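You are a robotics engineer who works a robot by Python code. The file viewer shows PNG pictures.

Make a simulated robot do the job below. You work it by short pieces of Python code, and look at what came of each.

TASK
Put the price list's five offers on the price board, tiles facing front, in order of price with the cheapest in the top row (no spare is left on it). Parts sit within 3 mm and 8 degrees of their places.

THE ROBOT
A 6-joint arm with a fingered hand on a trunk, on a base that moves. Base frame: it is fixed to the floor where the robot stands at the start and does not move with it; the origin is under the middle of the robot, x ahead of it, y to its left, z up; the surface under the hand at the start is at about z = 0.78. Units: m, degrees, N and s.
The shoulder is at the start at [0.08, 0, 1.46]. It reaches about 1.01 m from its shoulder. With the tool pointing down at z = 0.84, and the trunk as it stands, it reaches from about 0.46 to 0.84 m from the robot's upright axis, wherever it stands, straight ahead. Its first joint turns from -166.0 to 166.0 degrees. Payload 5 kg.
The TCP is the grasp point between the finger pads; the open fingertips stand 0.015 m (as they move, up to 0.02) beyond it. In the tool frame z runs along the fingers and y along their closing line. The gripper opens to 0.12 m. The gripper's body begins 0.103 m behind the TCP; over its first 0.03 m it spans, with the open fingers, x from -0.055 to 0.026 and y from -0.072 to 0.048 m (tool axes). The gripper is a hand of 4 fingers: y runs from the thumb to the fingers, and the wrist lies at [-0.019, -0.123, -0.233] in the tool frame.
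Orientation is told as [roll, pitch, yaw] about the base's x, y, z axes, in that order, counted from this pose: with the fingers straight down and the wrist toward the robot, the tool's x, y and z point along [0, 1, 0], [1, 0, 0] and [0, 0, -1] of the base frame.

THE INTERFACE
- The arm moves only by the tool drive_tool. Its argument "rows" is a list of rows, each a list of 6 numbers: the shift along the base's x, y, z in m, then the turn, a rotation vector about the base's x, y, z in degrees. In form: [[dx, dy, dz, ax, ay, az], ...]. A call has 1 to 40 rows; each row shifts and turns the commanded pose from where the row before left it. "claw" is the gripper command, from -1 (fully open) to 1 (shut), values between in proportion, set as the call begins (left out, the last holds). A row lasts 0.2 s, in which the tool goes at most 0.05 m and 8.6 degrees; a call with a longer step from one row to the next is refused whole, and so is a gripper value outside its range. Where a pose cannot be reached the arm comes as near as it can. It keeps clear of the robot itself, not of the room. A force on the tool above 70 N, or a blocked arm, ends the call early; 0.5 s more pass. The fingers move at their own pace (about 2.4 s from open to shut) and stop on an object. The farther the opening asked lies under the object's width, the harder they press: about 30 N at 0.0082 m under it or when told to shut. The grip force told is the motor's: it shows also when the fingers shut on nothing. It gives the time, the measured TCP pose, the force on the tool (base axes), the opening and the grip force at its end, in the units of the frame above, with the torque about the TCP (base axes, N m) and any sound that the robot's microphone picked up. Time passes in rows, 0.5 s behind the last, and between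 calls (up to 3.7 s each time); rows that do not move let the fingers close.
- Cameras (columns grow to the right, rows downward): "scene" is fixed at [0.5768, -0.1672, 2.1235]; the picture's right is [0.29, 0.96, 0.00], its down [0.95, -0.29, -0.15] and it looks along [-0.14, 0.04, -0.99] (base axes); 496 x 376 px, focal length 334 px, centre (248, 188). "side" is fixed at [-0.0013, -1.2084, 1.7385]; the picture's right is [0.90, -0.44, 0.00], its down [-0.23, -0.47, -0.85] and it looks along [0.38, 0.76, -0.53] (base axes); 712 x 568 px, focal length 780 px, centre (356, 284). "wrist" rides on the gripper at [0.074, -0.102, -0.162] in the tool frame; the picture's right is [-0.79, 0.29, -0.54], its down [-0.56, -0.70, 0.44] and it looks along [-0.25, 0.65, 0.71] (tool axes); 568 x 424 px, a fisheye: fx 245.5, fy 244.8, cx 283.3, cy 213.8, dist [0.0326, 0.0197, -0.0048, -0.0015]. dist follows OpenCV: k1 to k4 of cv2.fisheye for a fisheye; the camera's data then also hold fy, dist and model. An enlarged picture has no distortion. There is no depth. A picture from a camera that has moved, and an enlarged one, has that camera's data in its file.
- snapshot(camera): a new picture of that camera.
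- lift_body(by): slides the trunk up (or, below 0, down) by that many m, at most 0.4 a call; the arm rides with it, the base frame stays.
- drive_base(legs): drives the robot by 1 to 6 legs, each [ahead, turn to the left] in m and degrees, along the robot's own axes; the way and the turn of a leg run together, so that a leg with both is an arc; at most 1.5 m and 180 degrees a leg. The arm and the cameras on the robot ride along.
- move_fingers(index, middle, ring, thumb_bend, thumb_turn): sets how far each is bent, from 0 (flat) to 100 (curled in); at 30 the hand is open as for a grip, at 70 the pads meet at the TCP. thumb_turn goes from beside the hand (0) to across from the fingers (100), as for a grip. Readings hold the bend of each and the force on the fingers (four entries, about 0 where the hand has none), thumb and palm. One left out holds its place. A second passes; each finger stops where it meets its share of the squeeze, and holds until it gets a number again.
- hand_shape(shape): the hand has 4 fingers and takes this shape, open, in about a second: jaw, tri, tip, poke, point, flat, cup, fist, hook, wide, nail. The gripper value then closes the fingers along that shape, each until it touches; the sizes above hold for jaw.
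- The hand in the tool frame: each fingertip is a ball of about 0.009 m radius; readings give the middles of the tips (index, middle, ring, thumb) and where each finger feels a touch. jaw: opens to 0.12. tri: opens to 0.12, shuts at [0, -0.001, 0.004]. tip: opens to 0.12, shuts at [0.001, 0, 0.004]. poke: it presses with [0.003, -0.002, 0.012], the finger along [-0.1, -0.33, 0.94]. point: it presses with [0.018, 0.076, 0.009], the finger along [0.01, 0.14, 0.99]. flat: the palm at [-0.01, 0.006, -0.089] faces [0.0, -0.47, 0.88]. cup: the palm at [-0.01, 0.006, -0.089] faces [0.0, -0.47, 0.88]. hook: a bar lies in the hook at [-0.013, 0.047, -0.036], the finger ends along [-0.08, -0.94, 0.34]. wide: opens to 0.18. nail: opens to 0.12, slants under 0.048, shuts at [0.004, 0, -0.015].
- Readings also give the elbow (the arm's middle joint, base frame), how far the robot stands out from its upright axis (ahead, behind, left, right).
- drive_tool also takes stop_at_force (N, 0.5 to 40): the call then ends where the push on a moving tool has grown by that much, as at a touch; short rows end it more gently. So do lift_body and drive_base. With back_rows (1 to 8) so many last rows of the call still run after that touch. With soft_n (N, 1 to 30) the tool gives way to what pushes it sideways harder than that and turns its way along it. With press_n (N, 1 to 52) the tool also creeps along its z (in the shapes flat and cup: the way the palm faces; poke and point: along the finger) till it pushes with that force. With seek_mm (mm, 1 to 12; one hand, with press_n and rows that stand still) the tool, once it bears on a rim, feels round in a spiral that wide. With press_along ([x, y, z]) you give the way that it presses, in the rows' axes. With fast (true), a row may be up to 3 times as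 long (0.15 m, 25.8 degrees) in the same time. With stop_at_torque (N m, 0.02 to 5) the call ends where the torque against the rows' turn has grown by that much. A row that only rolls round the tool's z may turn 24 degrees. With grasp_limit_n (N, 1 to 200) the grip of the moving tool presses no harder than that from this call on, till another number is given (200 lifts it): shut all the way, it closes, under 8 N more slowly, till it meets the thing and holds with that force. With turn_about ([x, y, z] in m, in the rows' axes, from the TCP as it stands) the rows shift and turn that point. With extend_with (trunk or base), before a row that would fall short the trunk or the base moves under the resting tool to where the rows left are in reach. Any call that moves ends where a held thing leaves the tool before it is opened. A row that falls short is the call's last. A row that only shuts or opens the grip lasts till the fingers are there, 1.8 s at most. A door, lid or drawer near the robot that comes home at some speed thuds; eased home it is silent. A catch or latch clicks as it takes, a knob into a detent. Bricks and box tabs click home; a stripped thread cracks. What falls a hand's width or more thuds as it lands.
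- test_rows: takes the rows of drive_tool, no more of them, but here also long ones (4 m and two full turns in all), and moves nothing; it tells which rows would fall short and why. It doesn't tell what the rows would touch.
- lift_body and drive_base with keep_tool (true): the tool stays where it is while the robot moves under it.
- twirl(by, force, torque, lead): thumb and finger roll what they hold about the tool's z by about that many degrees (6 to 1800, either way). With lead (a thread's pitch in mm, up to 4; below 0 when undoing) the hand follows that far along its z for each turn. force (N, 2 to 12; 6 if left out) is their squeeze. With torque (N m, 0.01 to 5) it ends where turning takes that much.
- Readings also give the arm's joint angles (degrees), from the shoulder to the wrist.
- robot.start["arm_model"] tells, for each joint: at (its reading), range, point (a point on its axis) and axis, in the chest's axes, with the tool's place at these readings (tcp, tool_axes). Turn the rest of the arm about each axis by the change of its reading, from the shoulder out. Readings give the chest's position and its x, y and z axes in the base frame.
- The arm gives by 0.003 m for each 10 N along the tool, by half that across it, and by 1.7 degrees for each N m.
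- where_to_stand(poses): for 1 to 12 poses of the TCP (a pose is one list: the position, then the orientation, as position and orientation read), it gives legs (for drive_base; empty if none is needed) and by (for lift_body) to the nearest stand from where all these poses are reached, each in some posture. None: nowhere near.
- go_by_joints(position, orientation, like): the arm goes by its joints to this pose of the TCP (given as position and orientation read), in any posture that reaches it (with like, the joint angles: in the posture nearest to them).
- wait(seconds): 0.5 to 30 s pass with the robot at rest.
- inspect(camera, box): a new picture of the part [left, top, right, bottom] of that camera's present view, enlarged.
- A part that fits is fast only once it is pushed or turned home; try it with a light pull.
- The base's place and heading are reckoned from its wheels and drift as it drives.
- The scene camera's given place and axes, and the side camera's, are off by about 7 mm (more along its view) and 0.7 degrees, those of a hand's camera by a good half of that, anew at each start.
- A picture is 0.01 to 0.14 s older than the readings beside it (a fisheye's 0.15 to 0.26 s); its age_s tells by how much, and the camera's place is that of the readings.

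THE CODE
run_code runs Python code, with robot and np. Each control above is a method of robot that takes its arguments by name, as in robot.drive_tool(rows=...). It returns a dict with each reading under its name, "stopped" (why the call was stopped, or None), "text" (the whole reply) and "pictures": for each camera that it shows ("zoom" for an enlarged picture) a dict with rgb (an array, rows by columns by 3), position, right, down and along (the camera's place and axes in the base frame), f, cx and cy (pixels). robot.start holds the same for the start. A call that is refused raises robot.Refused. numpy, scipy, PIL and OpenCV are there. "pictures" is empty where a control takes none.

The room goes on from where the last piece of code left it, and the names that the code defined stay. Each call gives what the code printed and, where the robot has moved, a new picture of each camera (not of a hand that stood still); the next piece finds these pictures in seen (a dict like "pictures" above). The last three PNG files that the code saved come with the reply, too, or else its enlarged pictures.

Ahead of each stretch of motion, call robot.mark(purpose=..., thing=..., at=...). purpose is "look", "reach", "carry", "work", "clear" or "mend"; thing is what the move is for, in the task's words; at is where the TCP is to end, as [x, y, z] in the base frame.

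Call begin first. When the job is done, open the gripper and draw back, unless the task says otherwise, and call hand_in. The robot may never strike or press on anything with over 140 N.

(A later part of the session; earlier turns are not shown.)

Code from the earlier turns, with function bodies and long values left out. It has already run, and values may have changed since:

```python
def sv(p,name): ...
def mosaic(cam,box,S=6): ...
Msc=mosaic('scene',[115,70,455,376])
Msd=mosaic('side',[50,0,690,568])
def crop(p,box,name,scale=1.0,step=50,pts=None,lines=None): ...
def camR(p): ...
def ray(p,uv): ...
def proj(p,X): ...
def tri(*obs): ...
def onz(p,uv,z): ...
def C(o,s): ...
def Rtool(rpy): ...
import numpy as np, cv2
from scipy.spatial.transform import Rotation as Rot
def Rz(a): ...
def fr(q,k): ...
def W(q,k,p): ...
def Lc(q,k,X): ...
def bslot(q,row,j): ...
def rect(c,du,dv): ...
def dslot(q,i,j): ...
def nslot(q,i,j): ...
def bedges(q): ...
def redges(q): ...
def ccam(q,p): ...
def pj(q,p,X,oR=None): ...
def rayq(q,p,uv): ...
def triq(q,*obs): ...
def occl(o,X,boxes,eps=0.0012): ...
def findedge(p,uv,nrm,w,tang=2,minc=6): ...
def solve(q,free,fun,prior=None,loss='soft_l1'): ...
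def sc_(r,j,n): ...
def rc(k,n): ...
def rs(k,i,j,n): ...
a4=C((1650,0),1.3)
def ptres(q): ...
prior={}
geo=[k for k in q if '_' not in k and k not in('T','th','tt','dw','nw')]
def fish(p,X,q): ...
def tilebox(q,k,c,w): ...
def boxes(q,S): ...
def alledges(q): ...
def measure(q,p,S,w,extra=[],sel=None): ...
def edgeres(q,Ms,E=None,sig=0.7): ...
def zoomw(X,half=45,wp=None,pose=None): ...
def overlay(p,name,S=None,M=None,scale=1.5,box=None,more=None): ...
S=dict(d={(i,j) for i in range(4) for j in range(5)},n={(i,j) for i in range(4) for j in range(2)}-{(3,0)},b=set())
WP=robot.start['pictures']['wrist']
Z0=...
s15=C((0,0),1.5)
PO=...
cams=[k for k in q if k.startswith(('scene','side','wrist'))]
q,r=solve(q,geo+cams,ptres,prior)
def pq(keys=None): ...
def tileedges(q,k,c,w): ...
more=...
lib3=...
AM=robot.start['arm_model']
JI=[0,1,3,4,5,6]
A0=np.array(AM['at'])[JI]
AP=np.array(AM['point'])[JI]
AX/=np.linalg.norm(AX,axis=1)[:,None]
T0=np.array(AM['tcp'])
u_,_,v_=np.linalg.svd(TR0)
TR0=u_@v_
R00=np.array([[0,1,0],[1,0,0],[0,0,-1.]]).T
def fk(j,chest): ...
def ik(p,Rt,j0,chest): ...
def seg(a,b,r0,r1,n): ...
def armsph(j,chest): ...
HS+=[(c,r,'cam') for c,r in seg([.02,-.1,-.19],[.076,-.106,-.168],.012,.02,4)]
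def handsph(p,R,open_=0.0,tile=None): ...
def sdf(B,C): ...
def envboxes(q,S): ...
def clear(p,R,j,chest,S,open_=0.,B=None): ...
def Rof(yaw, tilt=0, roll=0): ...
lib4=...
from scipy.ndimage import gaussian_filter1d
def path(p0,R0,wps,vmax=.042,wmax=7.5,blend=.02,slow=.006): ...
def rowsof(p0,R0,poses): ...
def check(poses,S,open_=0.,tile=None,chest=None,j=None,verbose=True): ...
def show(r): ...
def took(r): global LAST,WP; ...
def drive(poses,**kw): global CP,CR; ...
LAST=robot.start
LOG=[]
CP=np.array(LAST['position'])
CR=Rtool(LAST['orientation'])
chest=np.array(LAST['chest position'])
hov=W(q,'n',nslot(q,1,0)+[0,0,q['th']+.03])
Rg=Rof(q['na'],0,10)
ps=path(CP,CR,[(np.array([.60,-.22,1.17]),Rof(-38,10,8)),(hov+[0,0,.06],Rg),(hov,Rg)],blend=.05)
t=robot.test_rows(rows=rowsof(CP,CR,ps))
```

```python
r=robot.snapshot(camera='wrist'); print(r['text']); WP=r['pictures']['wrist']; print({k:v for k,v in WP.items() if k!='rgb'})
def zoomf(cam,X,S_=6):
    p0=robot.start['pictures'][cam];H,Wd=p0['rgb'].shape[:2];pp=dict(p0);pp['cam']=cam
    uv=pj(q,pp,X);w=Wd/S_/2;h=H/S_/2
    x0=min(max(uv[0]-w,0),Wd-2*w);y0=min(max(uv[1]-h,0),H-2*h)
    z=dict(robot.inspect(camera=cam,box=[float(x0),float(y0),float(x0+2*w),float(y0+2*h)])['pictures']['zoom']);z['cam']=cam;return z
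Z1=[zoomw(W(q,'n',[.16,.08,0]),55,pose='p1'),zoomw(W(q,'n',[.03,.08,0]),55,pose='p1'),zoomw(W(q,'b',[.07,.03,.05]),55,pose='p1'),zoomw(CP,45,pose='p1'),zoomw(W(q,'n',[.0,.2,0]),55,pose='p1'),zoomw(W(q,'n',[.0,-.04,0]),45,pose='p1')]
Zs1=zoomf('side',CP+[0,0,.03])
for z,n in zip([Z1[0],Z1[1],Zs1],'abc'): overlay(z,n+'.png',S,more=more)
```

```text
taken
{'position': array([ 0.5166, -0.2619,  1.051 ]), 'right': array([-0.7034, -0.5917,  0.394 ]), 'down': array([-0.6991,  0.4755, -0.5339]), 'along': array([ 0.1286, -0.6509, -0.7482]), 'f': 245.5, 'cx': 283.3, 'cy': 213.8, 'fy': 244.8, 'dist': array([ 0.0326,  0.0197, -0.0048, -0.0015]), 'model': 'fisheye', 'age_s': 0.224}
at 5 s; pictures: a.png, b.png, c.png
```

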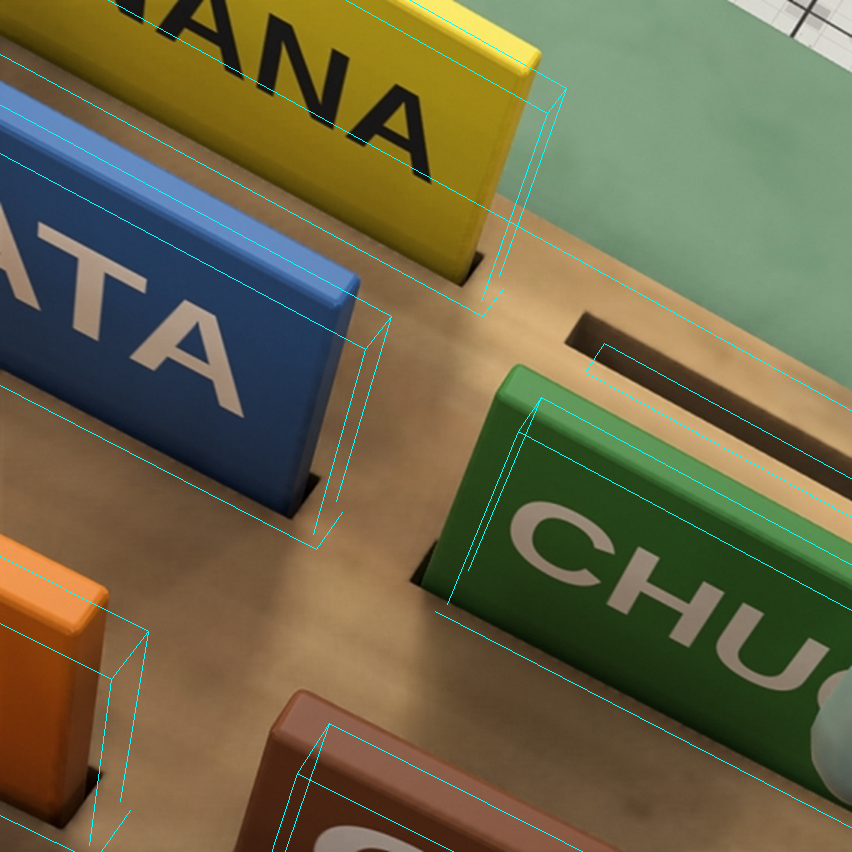

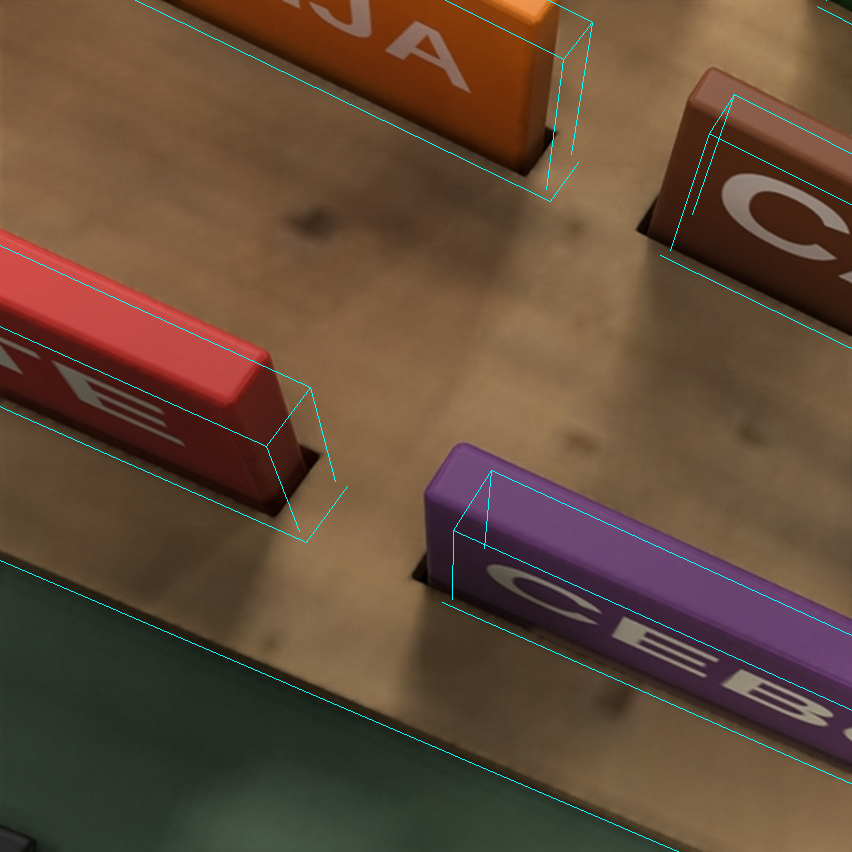

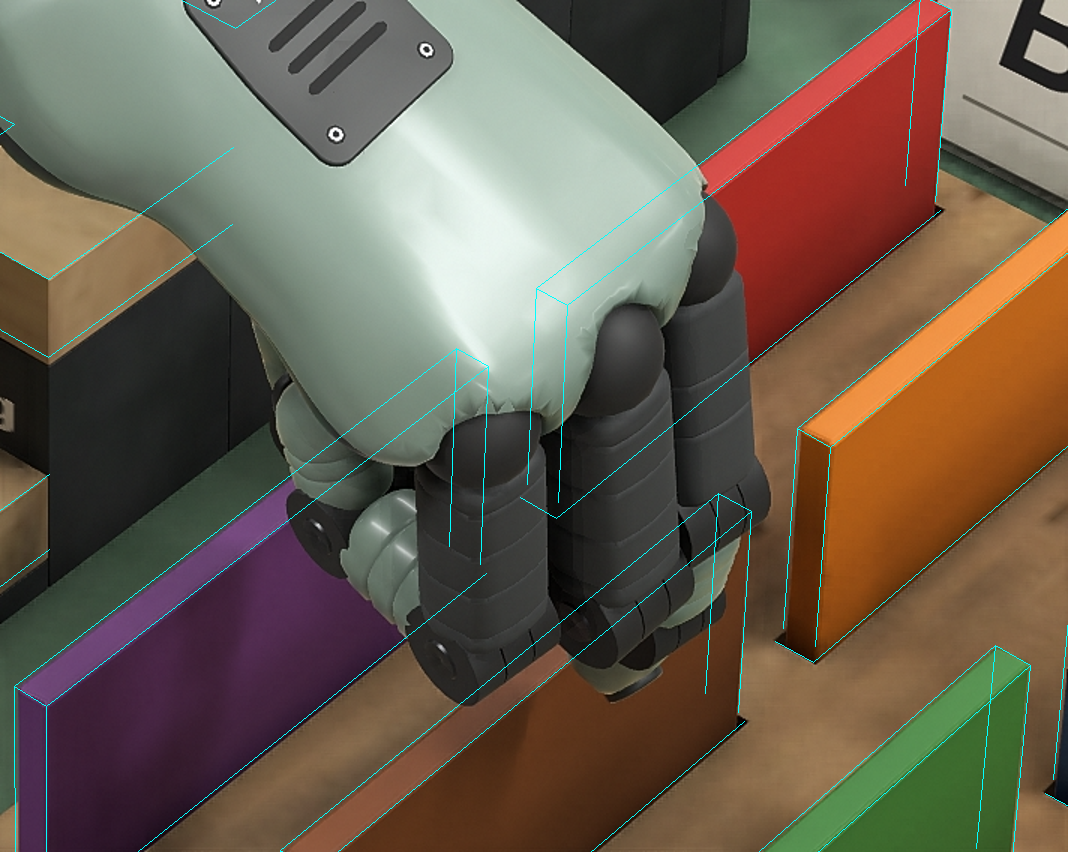

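```python
r1=LAST; Rt1=Rtool(r1['orientation']); print((WP['position']-np.array(r1['position']))@Rt1, (WP['position']-CP)@CR)
print(np.degrees(Rot.from_matrix(camR(WP).T@Rt1@(camR(robot.start['pictures']['wrist']).T@Rtool([0,0,0])).T).as_rotvec()))
tips1=np.array(r1['position'])+np.array(r1['fingertips'])@Rt1.T
crop(Z1[3],(0,0,568,568),'a.png',1.5,0,pts=pj(q,Z1[3],tips1[[0,3]]))
overlay(Z1[2],'b.png',S)
Zc1=zoomf('scene',CP+[0,0,.1]);crop(Zc1,(0,0,496,376),'c.png',2,0)
```

```text
[ 0.0747 -0.1002 -0.1602] [ 0.0718 -0.1017 -0.1606]
[-0.057   0.1618 -0.0218]
at 5 s; pictures: a.png, b.png, c.png
```

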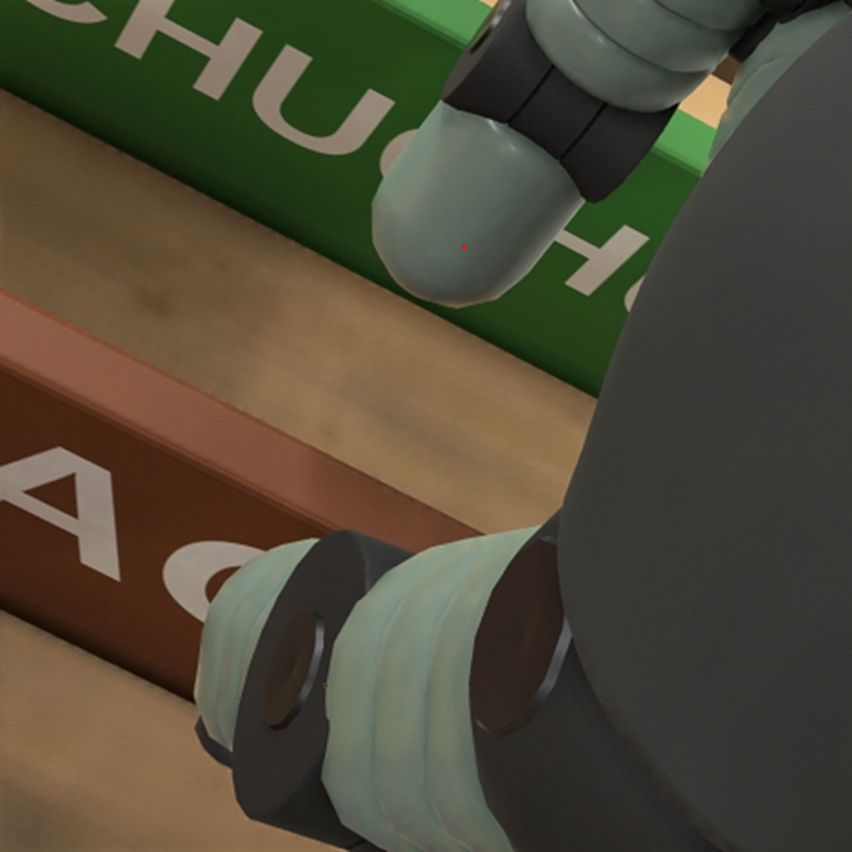

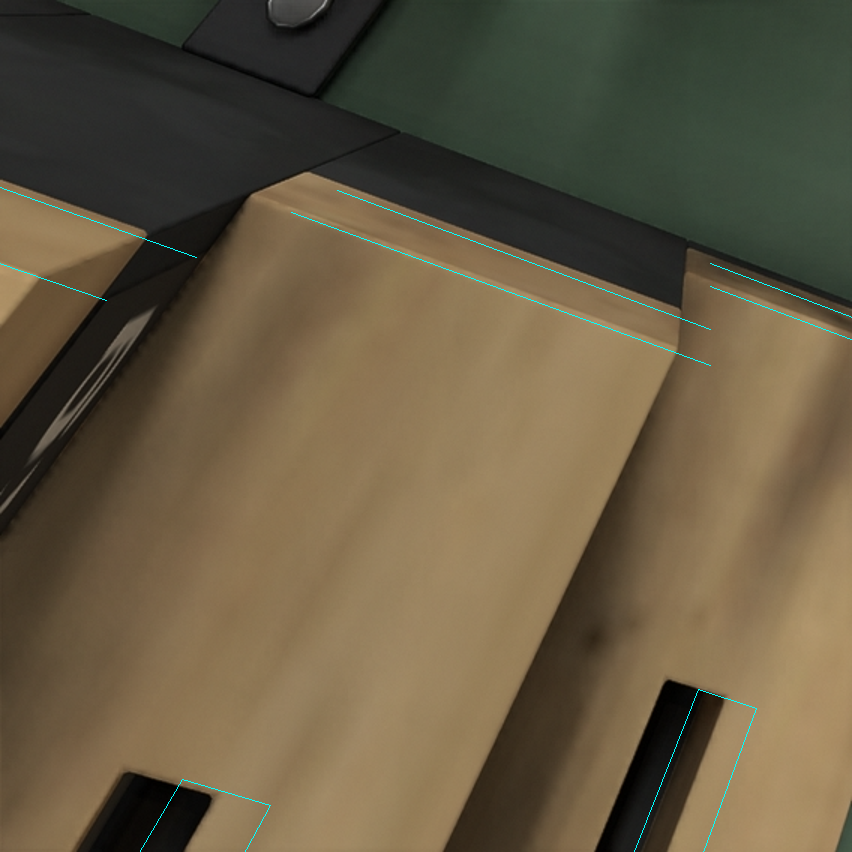

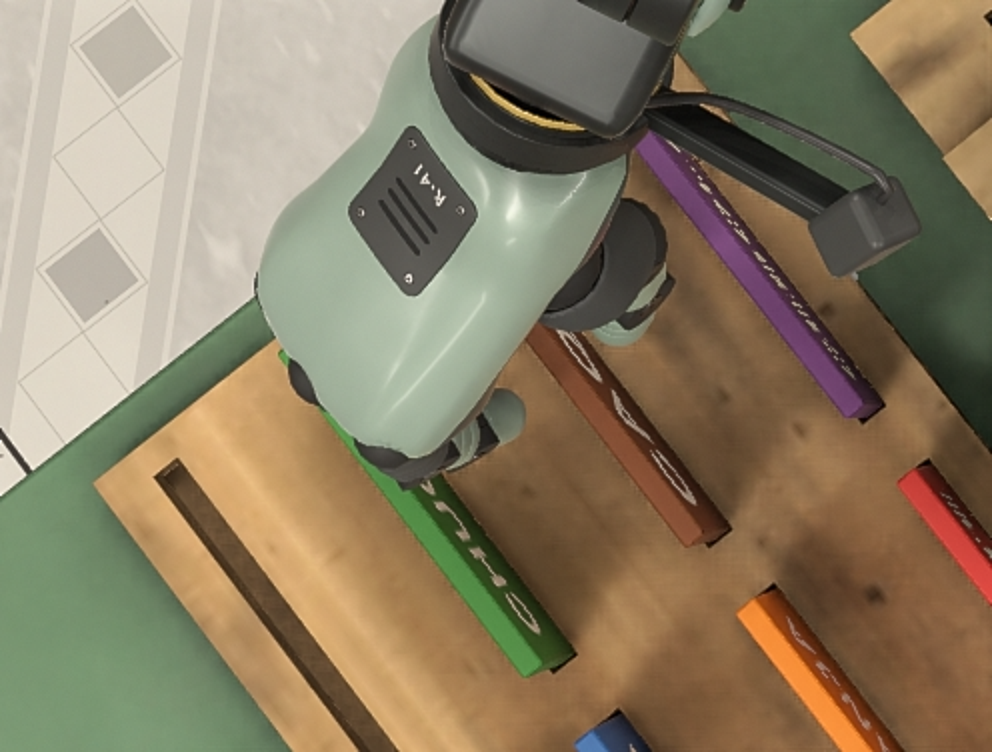

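```python
w1=r1['pictures']['wrist']; print(w1['position'],WP['position'],(np.array(w1['position'])-np.array(r1['position']))@Rt1, w1['along'],WP['along'])
print([ (l[2]['position']) for l in LOG])
pp,RR,_=fk(np.array(r1['joint angles'])[JI],np.array(r1['chest position']));print(pp, r1['robot x, y, heading'],r1['chest axes'])
s2_=C((0,0),2.)
PO1=[]
PO1+=[(Z1[0],rs('n',3,0,3),s15(565,343)),(Z1[0],rs('n',3,0,2),s15(586,311)),(Z1[0],rs('n',2,0,3),s15(410,579)),(Z1[0],rs('n',2,1,0),s15(291,519)),(Z1[0],rs('n',2,1,1),s15(321,478)),(Z1[0],rs('n',3,1,0),s15(463,287)),(Z1[0],rs('n',3,1,1),s15(485,256))]
PO1+=[(Z1[1],rs('n',0,1,0),s15(275,517)),(Z1[1],rs('n',0,1,1),s15(321,455)),(Z1[1],rs('n',0,0,3),s15(412,576)),(Z1[1],rs('n',1,0,3),s15(636,231)),(Z1[1],rs('n',1,1,0),s15(526,177))]
PO1+=[(Z1[2],sc_(1,3,0),s15(213,795)),(Z1[2],sc_(1,3,1),s15(125,770)),(Z1[2],sc_(0,3,0),s15(726,698)),(Z1[2],sc_(0,3,1),s15(667,679)),(Z1[2],lambda q:W(q,'b',[q['D'],0,q['H']]),s15(676,349))]
# tool pose of a stop = reported camera pose with the nominal mount taken off, plus that stop's own small error
w0=robot.start['pictures']['wrist']; MR=Rtool([0,0,0]).T@camR(w0); MT=np.array([.0738,-.1012,-.1608])
def toolpose(q,wp,k=None):
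    Rc=camR(wp);o=np.array(wp['position'],float)
    if k and k+'_t0' in q:
        o=o+np.array([q[k+'_t%d'%i] for i in range(3)]);Rc=Rot.from_rotvec(np.radians([q[k+'_r%d'%i] for i in range(3)])).as_matrix()@Rc
    R=Rc@MR.T;return o-R@MT,R
WPS={'p0':w0,'p1':WP}
def tp(k,x):
    def f(q):
        p,R=toolpose(q,WPS[k],k); return p+R@(np.array(x) if not isinstance(x,str) else np.array([q[x+c] for c in 'xyz']))
    return f
a5=C((1150,700),1.4)
for n,(u0,u1) in enumerate([((322,639),(412,143)),((411,610),(461,210)),((423,700),(409,279)),((335,729),(361,212))]):
    for c,v in zip('xyz',(-.02,-.02,-.15)): q['h%d'%n+c]=v
    PO1+=[(Msc,tp('p0','h%d'%n),a5(*u0)),(Zc1,tp('p1','h%d'%n),s2_(*u1))]
PO1+=[(Zs1,tp('p1','h2'),s15(427,49)),(Zs1,tp('p1','h3'),s15(336,134))]
ft=r1['fingertips']
PO1+=[(Z1[3],tp('p1',ft[0]),s15(456,222)),(Zc1,tp('p1',ft[0]),s2_(501,414))]
PO=[x for x in PO if not (x[0] is Msd and x[2][1]<700)]
f0=robot.start['fingertips']
for n,x in((2,(915,806)),(1,(864,800)),(3,(343,858))): PO1.append((Msd,tp('p0',f0[n]),a4(*x)))
PO+=PO1
for k in WPS:
    for i in range(3): q[k+'_t%d'%i]=0.;q[k+'_r%d'%i]=0.;prior[k+'_t%d'%i]=(0,.0007);prior[k+'_r%d'%i]=(0,.1)
hs=[k for k in q if k[0]=='h']
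free=geo+cams+hs+[k for k in q if k[0]=='p']
q,r=solve(q,free,ptres,prior);pq(list(q)); print(r.fun[2*(len(PO)-len(PO1)):2*len(PO)].reshape(-1,2).round(1).tolist())
print(toolpose(q,WP,'p1')[0],W(q,'n',nslot(q,1,0)))
```

```text
Traceback (most recent call last):
  File "code19", line 2, in <module>
    w1=r1['pictures']['wrist']; print(w1['position'],WP['position'],(np.array(w1['position'])-np.array(r1['position']))@Rt1, w1['along'],WP['along'])
       ~~~~~~~~~~~~~~^^^^^^^^^
KeyError: 'wrist'
at 5 s; pictures: none, as the robot has not moved
```

```python
print(r1['pictures'].keys(), seen['wrist']['position'],WP['position'])
pp,RR,_=fk(np.array(r1['joint angles'])[JI],np.array(r1['chest position']));print(pp, r1['robot x, y, heading'],r1['chest axes'])
s2_=C((0,0),2.)
PO1=[]
PO1+=[(Z1[0],rs('n',3,0,3),s15(565,343)),(Z1[0],rs('n',3,0,2),s15(586,311)),(Z1[0],rs('n',2,0,3),s15(410,579)),(Z1[0],rs('n',2,1,0),s15(291,519)),(Z1[0],rs('n',2,1,1),s15(321,478)),(Z1[0],rs('n',3,1,0),s15(463,287)),(Z1[0],rs('n',3,1,1),s15(485,256))]
PO1+=[(Z1[1],rs('n',0,1,0),s15(275,517)),(Z1[1],rs('n',0,1,1),s15(321,455)),(Z1[1],rs('n',0,0,3),s15(412,576)),(Z1[1],rs('n',1,0,3),s15(636,231)),(Z1[1],rs('n',1,1,0),s15(526,177))]
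PO1+=[(Z1[2],sc_(1,3,0),s15(213,795)),(Z1[2],sc_(1,3,1),s15(125,770)),(Z1[2],sc_(0,3,0),s15(726,698)),(Z1[2],sc_(0,3,1),s15(667,679)),(Z1[2],lambda q:W(q,'b',[q['D'],0,q['H']]),s15(676,349))]
w0=robot.start['pictures']['wrist']; MR=Rtool([0,0,0]).T@camR(w0); MT=np.array([.0738,-.1012,-.1608])
def toolpose(q,wp,k=None):
    Rc=camR(wp);o=np.array(wp['position'],float)
    if k and k+'_t0' in q:
        o=o+np.array([q[k+'_t%d'%i] for i in range(3)]);Rc=Rot.from_rotvec(np.radians([q[k+'_r%d'%i] for i in range(3)])).as_matrix()@Rc
    R=Rc@MR.T;return o-R@MT,R
WPS={'p0':w0,'p1':WP}
def tp(k,x):
    def f(q):
        p,R=toolpose(q,WPS[k],k); return p+R@(np.array(x) if not isinstance(x,str) else np.array([q[x+c] for c in 'xyz']))
    return f
a5=C((1150,700),1.4)
for n,(u0,u1) in enumerate([((322,639),(412,143)),((411,610),(461,210)),((423,700),(409,279)),((335,729),(361,212))]):
    for c,v in zip('xyz',(-.02,-.02,-.15)): q['h%d'%n+c]=v
    PO1+=[(Msc,tp('p0','h%d'%n),a5(*u0)),(Zc1,tp('p1','h%d'%n),s2_(*u1))]
PO1+=[(Zs1,tp('p1','h2'),s15(427,49)),(Zs1,tp('p1','h3'),s15(336,134))]
ft=r1['fingertips']
PO1+=[(Z1[3],tp('p1',ft[0]),s15(456,222)),(Zc1,tp('p1',ft[0]),s2_(501,414))]
PO=[x for x in PO if not (x[0] is Msd and x[2][1]<700)]
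f0=robot.start['fingertips']
for n,x in((2,(915,806)),(1,(864,800)),(3,(343,858))): PO1.append((Msd,tp('p0',f0[n]),a4(*x)))
PO+=PO1
for k in WPS:
    for i in range(3): q[k+'_t%d'%i]=0.;q[k+'_r%d'%i]=0.;prior[k+'_t%d'%i]=(0,.0007);prior[k+'_r%d'%i]=(0,.1)
hs=[k for k in q if k[0]=='h']
free=geo+cams+hs+[k for k in q if k[0]=='p']
q,r=solve(q,free,ptres,prior);pq(list(q)); print(r.fun[2*(len(PO)-len(PO1)):2*len(PO)].reshape(-1,2).round(1).tolist())
print(toolpose(q,WP,'p1')[0],W(q,'n',nslot(q,1,0)))
print(MR, MR@np.array([[-.79,.29,-.54],[-.56,-.70,.44],[-.25,.65,.71]]))
```

```text
dict_keys([]) [ 0.5166 -0.2619  1.051 ] [ 0.5166 -0.2619  1.051 ]
[ 0.5106 -0.373   0.8801] [0.0016, 0.0004, -0.0] [[1.0, 0.0, 0.0001], [0.0, 1.0, 0.0], [-0.0001, 0.0, 1.0]]
{'bx': 0.4334, 'by': -0.2597, 'bz': 0.81, 'ba': 21.7308, 'D': 0.0561, 'H': 0.05, 'W': 0.4296, 'T': 0.02, 'su': 0.0276, 'sw': 0.0092, 'dl': 0.0452, 'nl': 0.1323, 'v3': 0.0606, 'v2': 0.1206, 'v1': 0.1928, 'v0': 0.3446, 'dx': 0.1957, 'dy': 0.4159, 'dz': 0.7984, 'da': -53.6135, 'dpu': 0.0641, 'dpv': 0.0631, 'dU': 0.2367, 'dV': 0.3134, 'nx': 0.4936, 'ny': -0.312, 'nz': 0.7976, 'na': -68.3244, 'npu': 0.0641, 'npv': 0.1545, 'nU': 0.2356, 'nV': 0.3095, 'th': 0.054, 'tt': 0.008, 'dw': 0.04, 'nw': 0.13, 'scene_t0': 0.0023, 'scene_r0': 0.5366, 'scene_t1': 0.0048, 'scene_r1': 0.1637, 'scene_t2': -0.0164, 'scene_r2': -0.0127, 'side_t0': 0.0022, 'side_r0': 0.316, 'side_t1': -0.0017, 'side_r1': -0.1321, 'side_t2': 0.0026, 'side_r2': 0.1654, 'wrist_t0': 0.0022, 'wrist_r0': 0.054, 'wrist_t1': -0.0002, 'wrist_r1': 0.138, 'wrist_t2': -0.0018, 'wrist_r2': -0.0825, 'h0x': -0.0279, 'h0y': -0.0258, 'h0z': -0.1548, 'h1x': -0.0037, 'h1y': -0.0259, 'h1z': -0.1546, 'h2x': -0.0034, 'h2y': -0.0009, 'h2z': -0.1371, 'h3x': -0.0278, 'h3y': -0.0009, 'h3z':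 -0.1373, 'p0_t0': 0.0005, 'p0_r0': 0.0315, 'p0_t1': 0.0001, 'p0_r1': -0.0865, 'p0_t2': 0.0002, 'p0_r2': 0.0619, 'p1_t0': -0.0013, 'p1_r0': -0.0041, 'p1_t1': -0.0001, 'p1_r1': 0.1338, 'p1_t2': -0.0003, 'p1_r2': -0.0392}
[[0.5, -0.2], [-0.4, 0.9], [0.7, 0.5], [0.5, -0.6], [-0.6, 1.0], [0.0, -0.5], [-0.4, 0.6], [0.3, -0.5], [-1.4, 1.6], [-0.0, 0.2], [0.7, -0.6], [0.3, -0.7], [1.1, 0.4], [-0.8, -0.2], [-0.1, -0.3], [-0.1, -0.2], [0.0, 0.1], [-0.0, -0.1], [-0.1, 0.0], [-0.0, 0.0], [0.0, -0.1], [0.3, 0.0], [0.0, -0.1], [0.2, -0.2], [-0.2, -0.1], [-0.1, 0.1], [-0.0, 0.1], [-0.4, 0.3], [-0.1, 0.4], [0.4, 0.3], [0.9, -0.3], [-1.2, -0.7]]
[ 0.5116 -0.372   0.8791] [ 0.5173 -0.3716  0.7976]
[[-0.7892 -0.5591 -0.2542]
 [ 0.2859 -0.7008  0.6536]
 [-0.5436  0.4431  0.7129]] [[ 1.0001 -0.0027 -0.0004]
 [ 0.0032  0.9983  0.0013]
 [ 0.0031 -0.0044  0.9946]]
at 5 s; pictures: none, as the robot has not moved
```

```python
PC=np.array([.0013,-.0008,.0045]); GD=.008
def rel(pt,Rt,cur):
    # commanded pose that brings the true tool pose cur to (pt,Rt)
    return CP+(pt-cur[0]),Rt@cur[1].T@CR
cur=toolpose(q,WP,'p1')
Rg=Rof(q['na'],0,10); pg=W(q,'n',nslot(q,1,0)+[0,0,q['th']-GD])-Rg@PC
a,Ra=rel(pg,Rg,cur); print(a-CP,np.degrees(Rot.from_matrix(Ra@CR.T).as_rotvec()))
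ps=path(CP,CR,[(a+[0,0,.02],Ra),(a,Ra)],vmax=.015,blend=.006); check(ps,S,.01)
robot.mark(purpose='reach',thing='CAQUI tile',at=[float(x) for x in pg])
r=drive(ps);show(r);print(pg,CP)
def still(n=1): return [(CP.copy(),CR.copy())]*n
def snap(k=None):
    global WP
    WP=robot.snapshot(camera='wrist')['pictures']['wrist']
    if k: WPS[k]=WP
    return toolpose(q,WP)
print(snap('p2')[0])
Z2=[zoomw(CP,45,pose='p2'),zoomw(W(q,'n',[.16,.08,0]),55,pose='p2'),zoomw(W(q,'n',[.03,.08,0]),55,pose='p2')]
more=np.concatenate([tileedges(q,'d',dslot(q,*x),q['dw']) for x in S['d']]+[tileedges(q,'n',nslot(q,*x),q['nw']) for x in S['n']])
overlay(Z2[0],'a.png',S,more=more)
Zc2=zoomf('scene',CP+[0,0,.05]);overlay(Zc2,'b.png',S,more=more,scale=2)
```

```text
[ 0.0041 -0.0011 -0.0313] [-0.2017  0.0469 -0.1775]
3 rows; clear {'upper': (0.243, 0), 'elbow': (0.226, 0), 'fore': (0.163, 2), 'wrist': (0.137, 2), 'palm': (0.077, 2), 'cam': (0.093, 2), 'index': (0.012, 1), 'thumb': (0.008, 1), 'curl': (0.018, 2)} 
 jmin [ 39.   8.  90. -11. -65.  34.] jmax [ 40.   8.  94. -11. -62.  35.] ikerr 0.0
{'clock': 6.2, 'stopped': None, 'position': [0.5179, -0.3746, 0.8493], 'orientation': [9.8, -0.3, -68.8], 'force': [0.1, -1.2, 0.0], 'moment': [-0.02, -0.02, 0.01], 'grip_width': 0.0283, 'finger_force': 0.0, 'bend': [59.0, 93.0, 95.0, 60.0, 100.0], 'finger forces': [0.0, 0.0, 0.0, 0.0, 0.0, 0.1], 'fingertips': [[0.0021, 0.0228, 0.005], [-0.0126, -0.0042, -0.0552], [-0.0327, -0.0078, -0.0651], [0.0007, -0.025, 0.0044]], 'joint angles': [39.6, 8.2, 0.0, 90.3, -11.5, -61.8, 34.4], 'chest position': [-0.0008, -0.001, 1.4606]}
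[ 0.5157 -0.3731  0.8478] [ 0.5182 -0.3734  0.849 ]
[ 0.5174 -0.3743  0.8484]
at 6 s; pictures: scene, wrist, side, a.png, b.png
```

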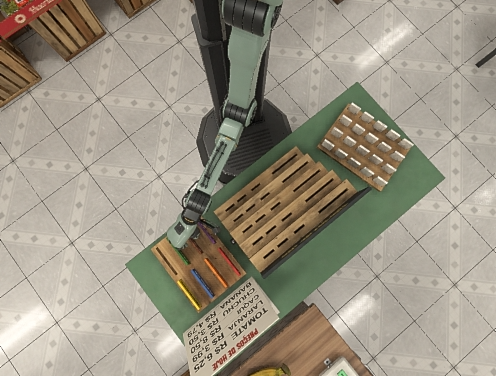

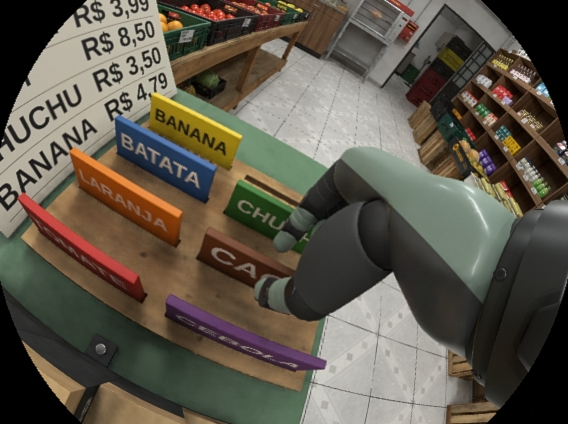

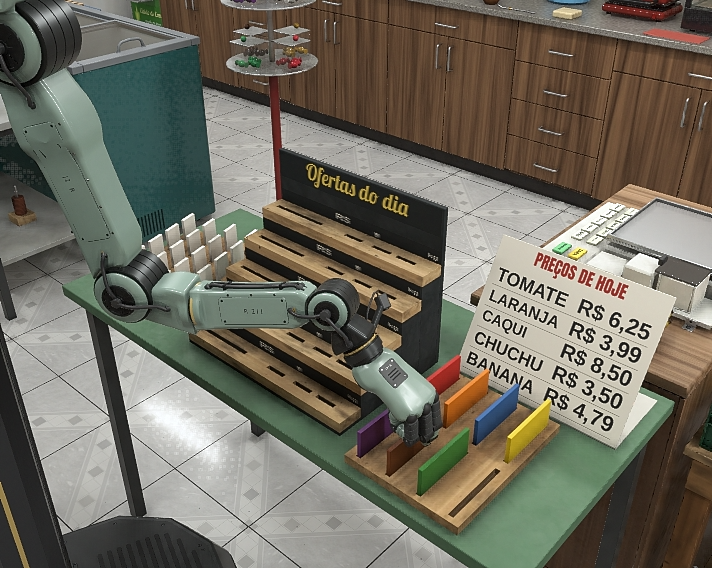

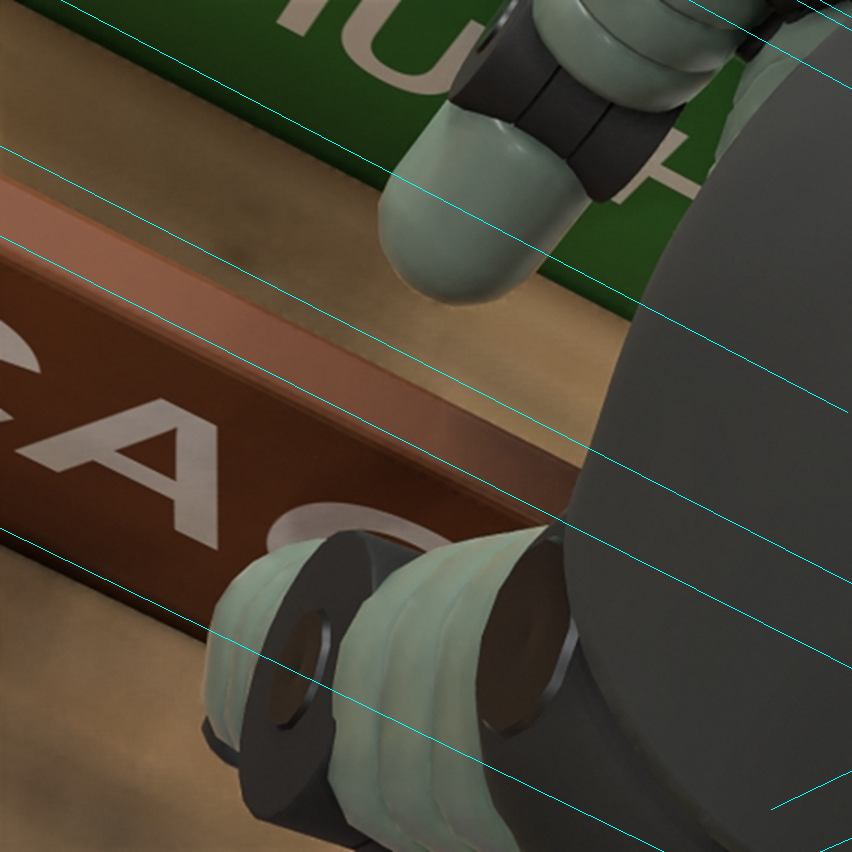

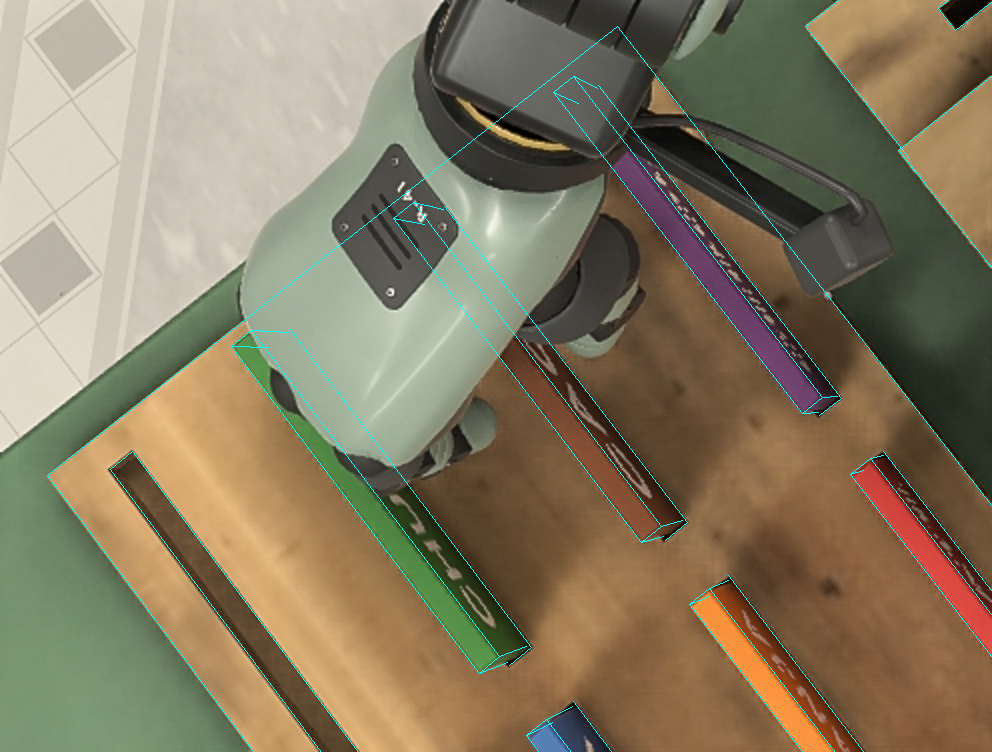

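```python
lib5=r'''
HPOLY=np.array([(568,190),(520,203),(495,185),(470,168),(440,167),(380,140),(348,139),(320,165),(290,205),(266,235),(264,262),(247,282),(250,310),(295,328),(340,318),(388,282),(402,325),(436,352),(468,358),(468,385),(490,424),(568,424)],np.float32)
def handmask(p,uv):
    c=np.stack([(uv[:,0]-p['cx'])/p['f'],(uv[:,1]-p['cy'])/p['f']],1);r=np.linalg.norm(c,axis=1);th=np.arctan(r);k=w0['dist']
    td=th*(1+k[0]*th**2+k[1]*th**4+k[2]*th**6+k[3]*th**8)
    f=np.stack([w0['cx']+w0['f']*td*c[:,0]/r,w0['cy']+w0['fy']*td*c[:,1]/r],1)
    return np.array([cv2.pointPolygonTest(HPOLY,(float(x),float(y)),False)>=0 for x,y in f],bool)
def sub(m,ok):
    return {k:(v if k=='p' else v[ok]) for k,v in m.items()}
def meas(q,p,S,w,extra=[],sel=None):
    m=measure(q,p,S,w,extra,sel)
    if m is None or len(m['idx'])==0: return None
    if p['cam']=='wrist': m=sub(m,~handmask(p,m['uv']))
    return m
def pkeys(k): return [k+'_%s%d'%(a,i) for a in 'tr' for i in range(3)]
def addpose(k):
    for n in pkeys(k): q.setdefault(n,0.);prior[n]=(0,.0012 if '_t' in n else .25)
def goodsel(k): return not (k[0]=='be' and k[3] in(3,4))
def register(Z,k,S,extra=[],ws=(22,12,6,3),verbose=True):
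    global q
    addpose(k);E,K=alledges(q)
    for w in ws:
        Ms=[m for m in (meas(q,z,S,w,extra,goodsel) for z in Z) if m is not None and len(m['idx'])]
        q,r=solve(q,pkeys(k),lambda qq:edgeres(qq,Ms,E,sig=max(.7,w/8)),prior,loss='cauchy')
    e=edgeres(q,Ms,E,1.)
    if verbose: print(k,'n',len(e),'inl',round(float((np.abs(e)<1.5).mean()),2),'med',np.median(np.abs(e)).round(2),'corr',np.array([q[n]*(1000 if '_t' in n else 1) for n in pkeys(k)]).round(2))
    return Ms
'''
open('lib5.py','w').write(lib5); exec(lib5)
Z2+=[zoomw(W(q,'b',[.07,.03,.05]),55,pose='p2'),zoomw(W(q,'n',[.0,.2,0]),55,pose='p2'),zoomw(W(q,'n',[.0,-.04,0]),45,pose='p2')]
MM={}
MM['p0']=register(Z0,'p0',S);MM['p1']=register(Z1,'p1',S);MM['p2']=register(Z2,'p2',S)
CMD={'p0':(np.array(robot.start['position']),Rtool([0,0,0])),'p1':LOG[1][:2],'p2':LOG[2][:2]}
def cmp(k):
    p,R=toolpose(q,WPS[k],k);print(k,'true',p,'true-cmd',((p-CMD[k][0])*1000).round(1),np.degrees(Rot.from_matrix(R@CMD[k][1].T).as_rotvec()).round(2))
for k in CMD: cmp(k)
overlay(Z2[1],'a.png',S,M=MM['p2'][1],more=more);overlay(Z2[2],'b.png',S,M=MM['p2'][2],more=more)
p,R=toolpose(q,WP,'p2');print(Lc(q,'n',p+R@PC)-nslot(q,1,0))
```

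```text
p0 n 349 inl 0.99 med 0.27 corr [ 0.45 -0.16  0.63  0.07 -0.13  0.02]
p1 n 48 inl 0.88 med 0.21 corr [-0.84  0.58 -0.33 -0.18  0.23 -0.11]
p2 n 96 inl 0.92 med 0.28 corr [-0.74  2.    4.92 -0.25 -0.   -0.12]
p0 true [0.7148 0.0478 1.2543] true-cmd [ 0.8 -0.5  0.3] [ 0.07 -0.13  0.02]
p1 true [ 0.5116 -0.3718  0.8795] true-cmd [-2.5  0.4 -0.9] [0.03 0.05 0.24]
p2 true [ 0.5165 -0.373   0.8538] true-cmd [-1.7  0.4  4.8] [-0.22  0.01 -0.05]
[0.0002 0.0008 0.052 ]
at 6 s; pictures: a.png, b.png
```

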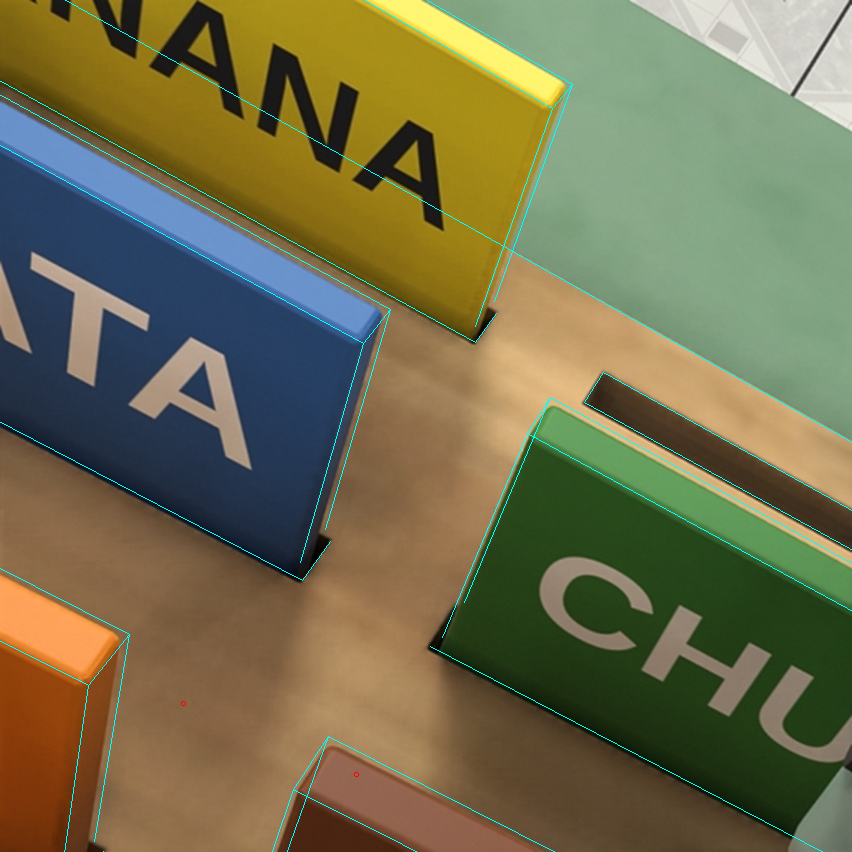

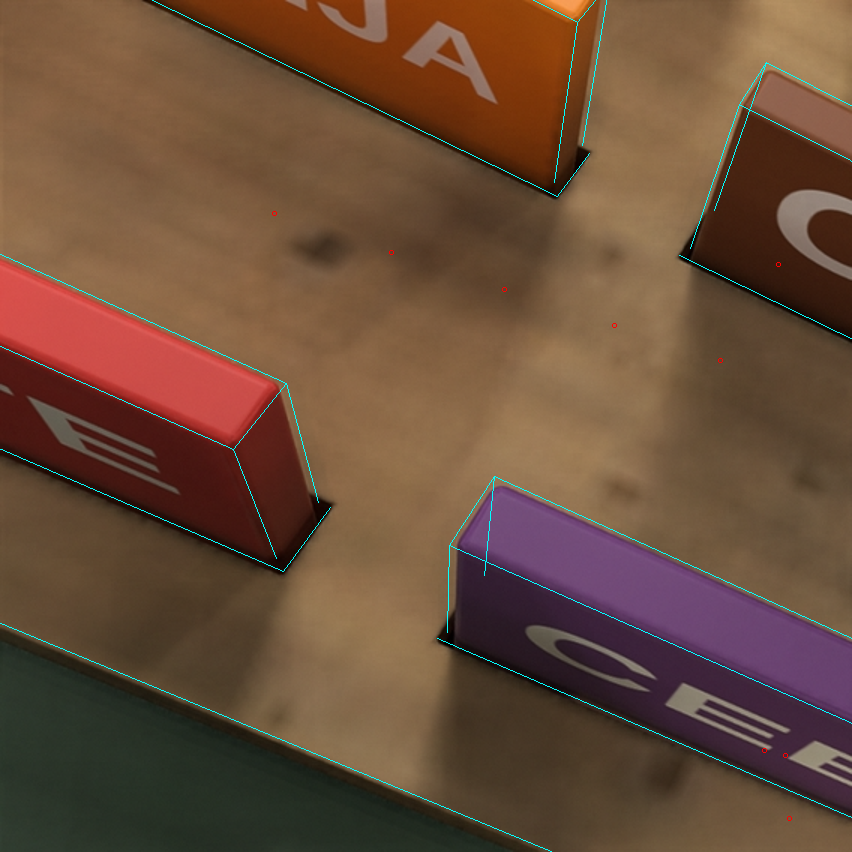

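```python
r=took(robot.wait(seconds=0.5));show(r)
print(snap('p3')[0]);CMD['p3']=(CP.copy(),CR.copy())
NV=[([.16,.08,0],55),([.03,.08,0],55),([.0,.2,0],55),([.0,-.04,0],45),([.12,.21,0],55)]
Z3=[zoomw(W(q,'n',x),h,pose='p3') for x,h in NV]+[zoomw(W(q,'b',[.07,.03,.05]),55,pose='p3')]
MM['p3']=register(Z3,'p3',S);cmp('p3')
p,R=toolpose(q,WP,'p3');print(Lc(q,'n',p+R@PC)-nslot(q,1,0))
Zc3=zoomf('scene',CP+[0,0,.05]);Zs3=zoomf('side',CP+[0,0,.08])
crop(Zc3,(0,0,496,376),'a.png',2,0,pts=[pj(q,Zc3,tp('p3','h%d'%n)(q)) for n in range(4)]+[pj(q,Zc3,tp('p3',r['fingertips'][n])(q)) for n in(0,3)])
crop(Zs3,(0,0,712,568),'b.png',1.5,0,pts=[pj(q,Zs3,tp('p3','h%d'%n)(q)) for n in range(4)])
```

```text
{'clock': 6.7, 'stopped': None, 'position': [0.5179, -0.3747, 0.8497], 'orientation': [9.8, -0.4, -68.8], 'force': [0.8, 0.3, -0.4], 'moment': [0.02, -0.01, 0.02], 'grip_width': 0.0283, 'finger_force': 0.1, 'bend': [59.0, 93.0, 95.0, 60.0, 100.0], 'finger forces': [0.0, 0.0, 0.1, 0.1, 0.0, 0.0], 'fingertips': [[0.0021, 0.0228, 0.005], [-0.0126, -0.0042, -0.0552], [-0.0327, -0.0078, -0.0651], [0.0007, -0.025, 0.0044]], 'joint angles': [39.6, 8.1, 0.0, 90.3, -11.6, -61.8, 34.5], 'chest position': [-0.0008, -0.001, 1.4606]}
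[ 0.5174 -0.3744  0.8488]
p3 n 92 inl 0.9 med 0.34 corr [-0.63  2.16 -0.49 -0.36  0.05 -0.2 ]
p3 true [ 0.5163 -0.3733  0.849 ] true-cmd [-2.   0.1  0. ] [-0.39  0.03 -0.14]
[0.0004 0.0005 0.0472]
at 7 s; pictures: scene, wrist, side, a.png, b.png
```

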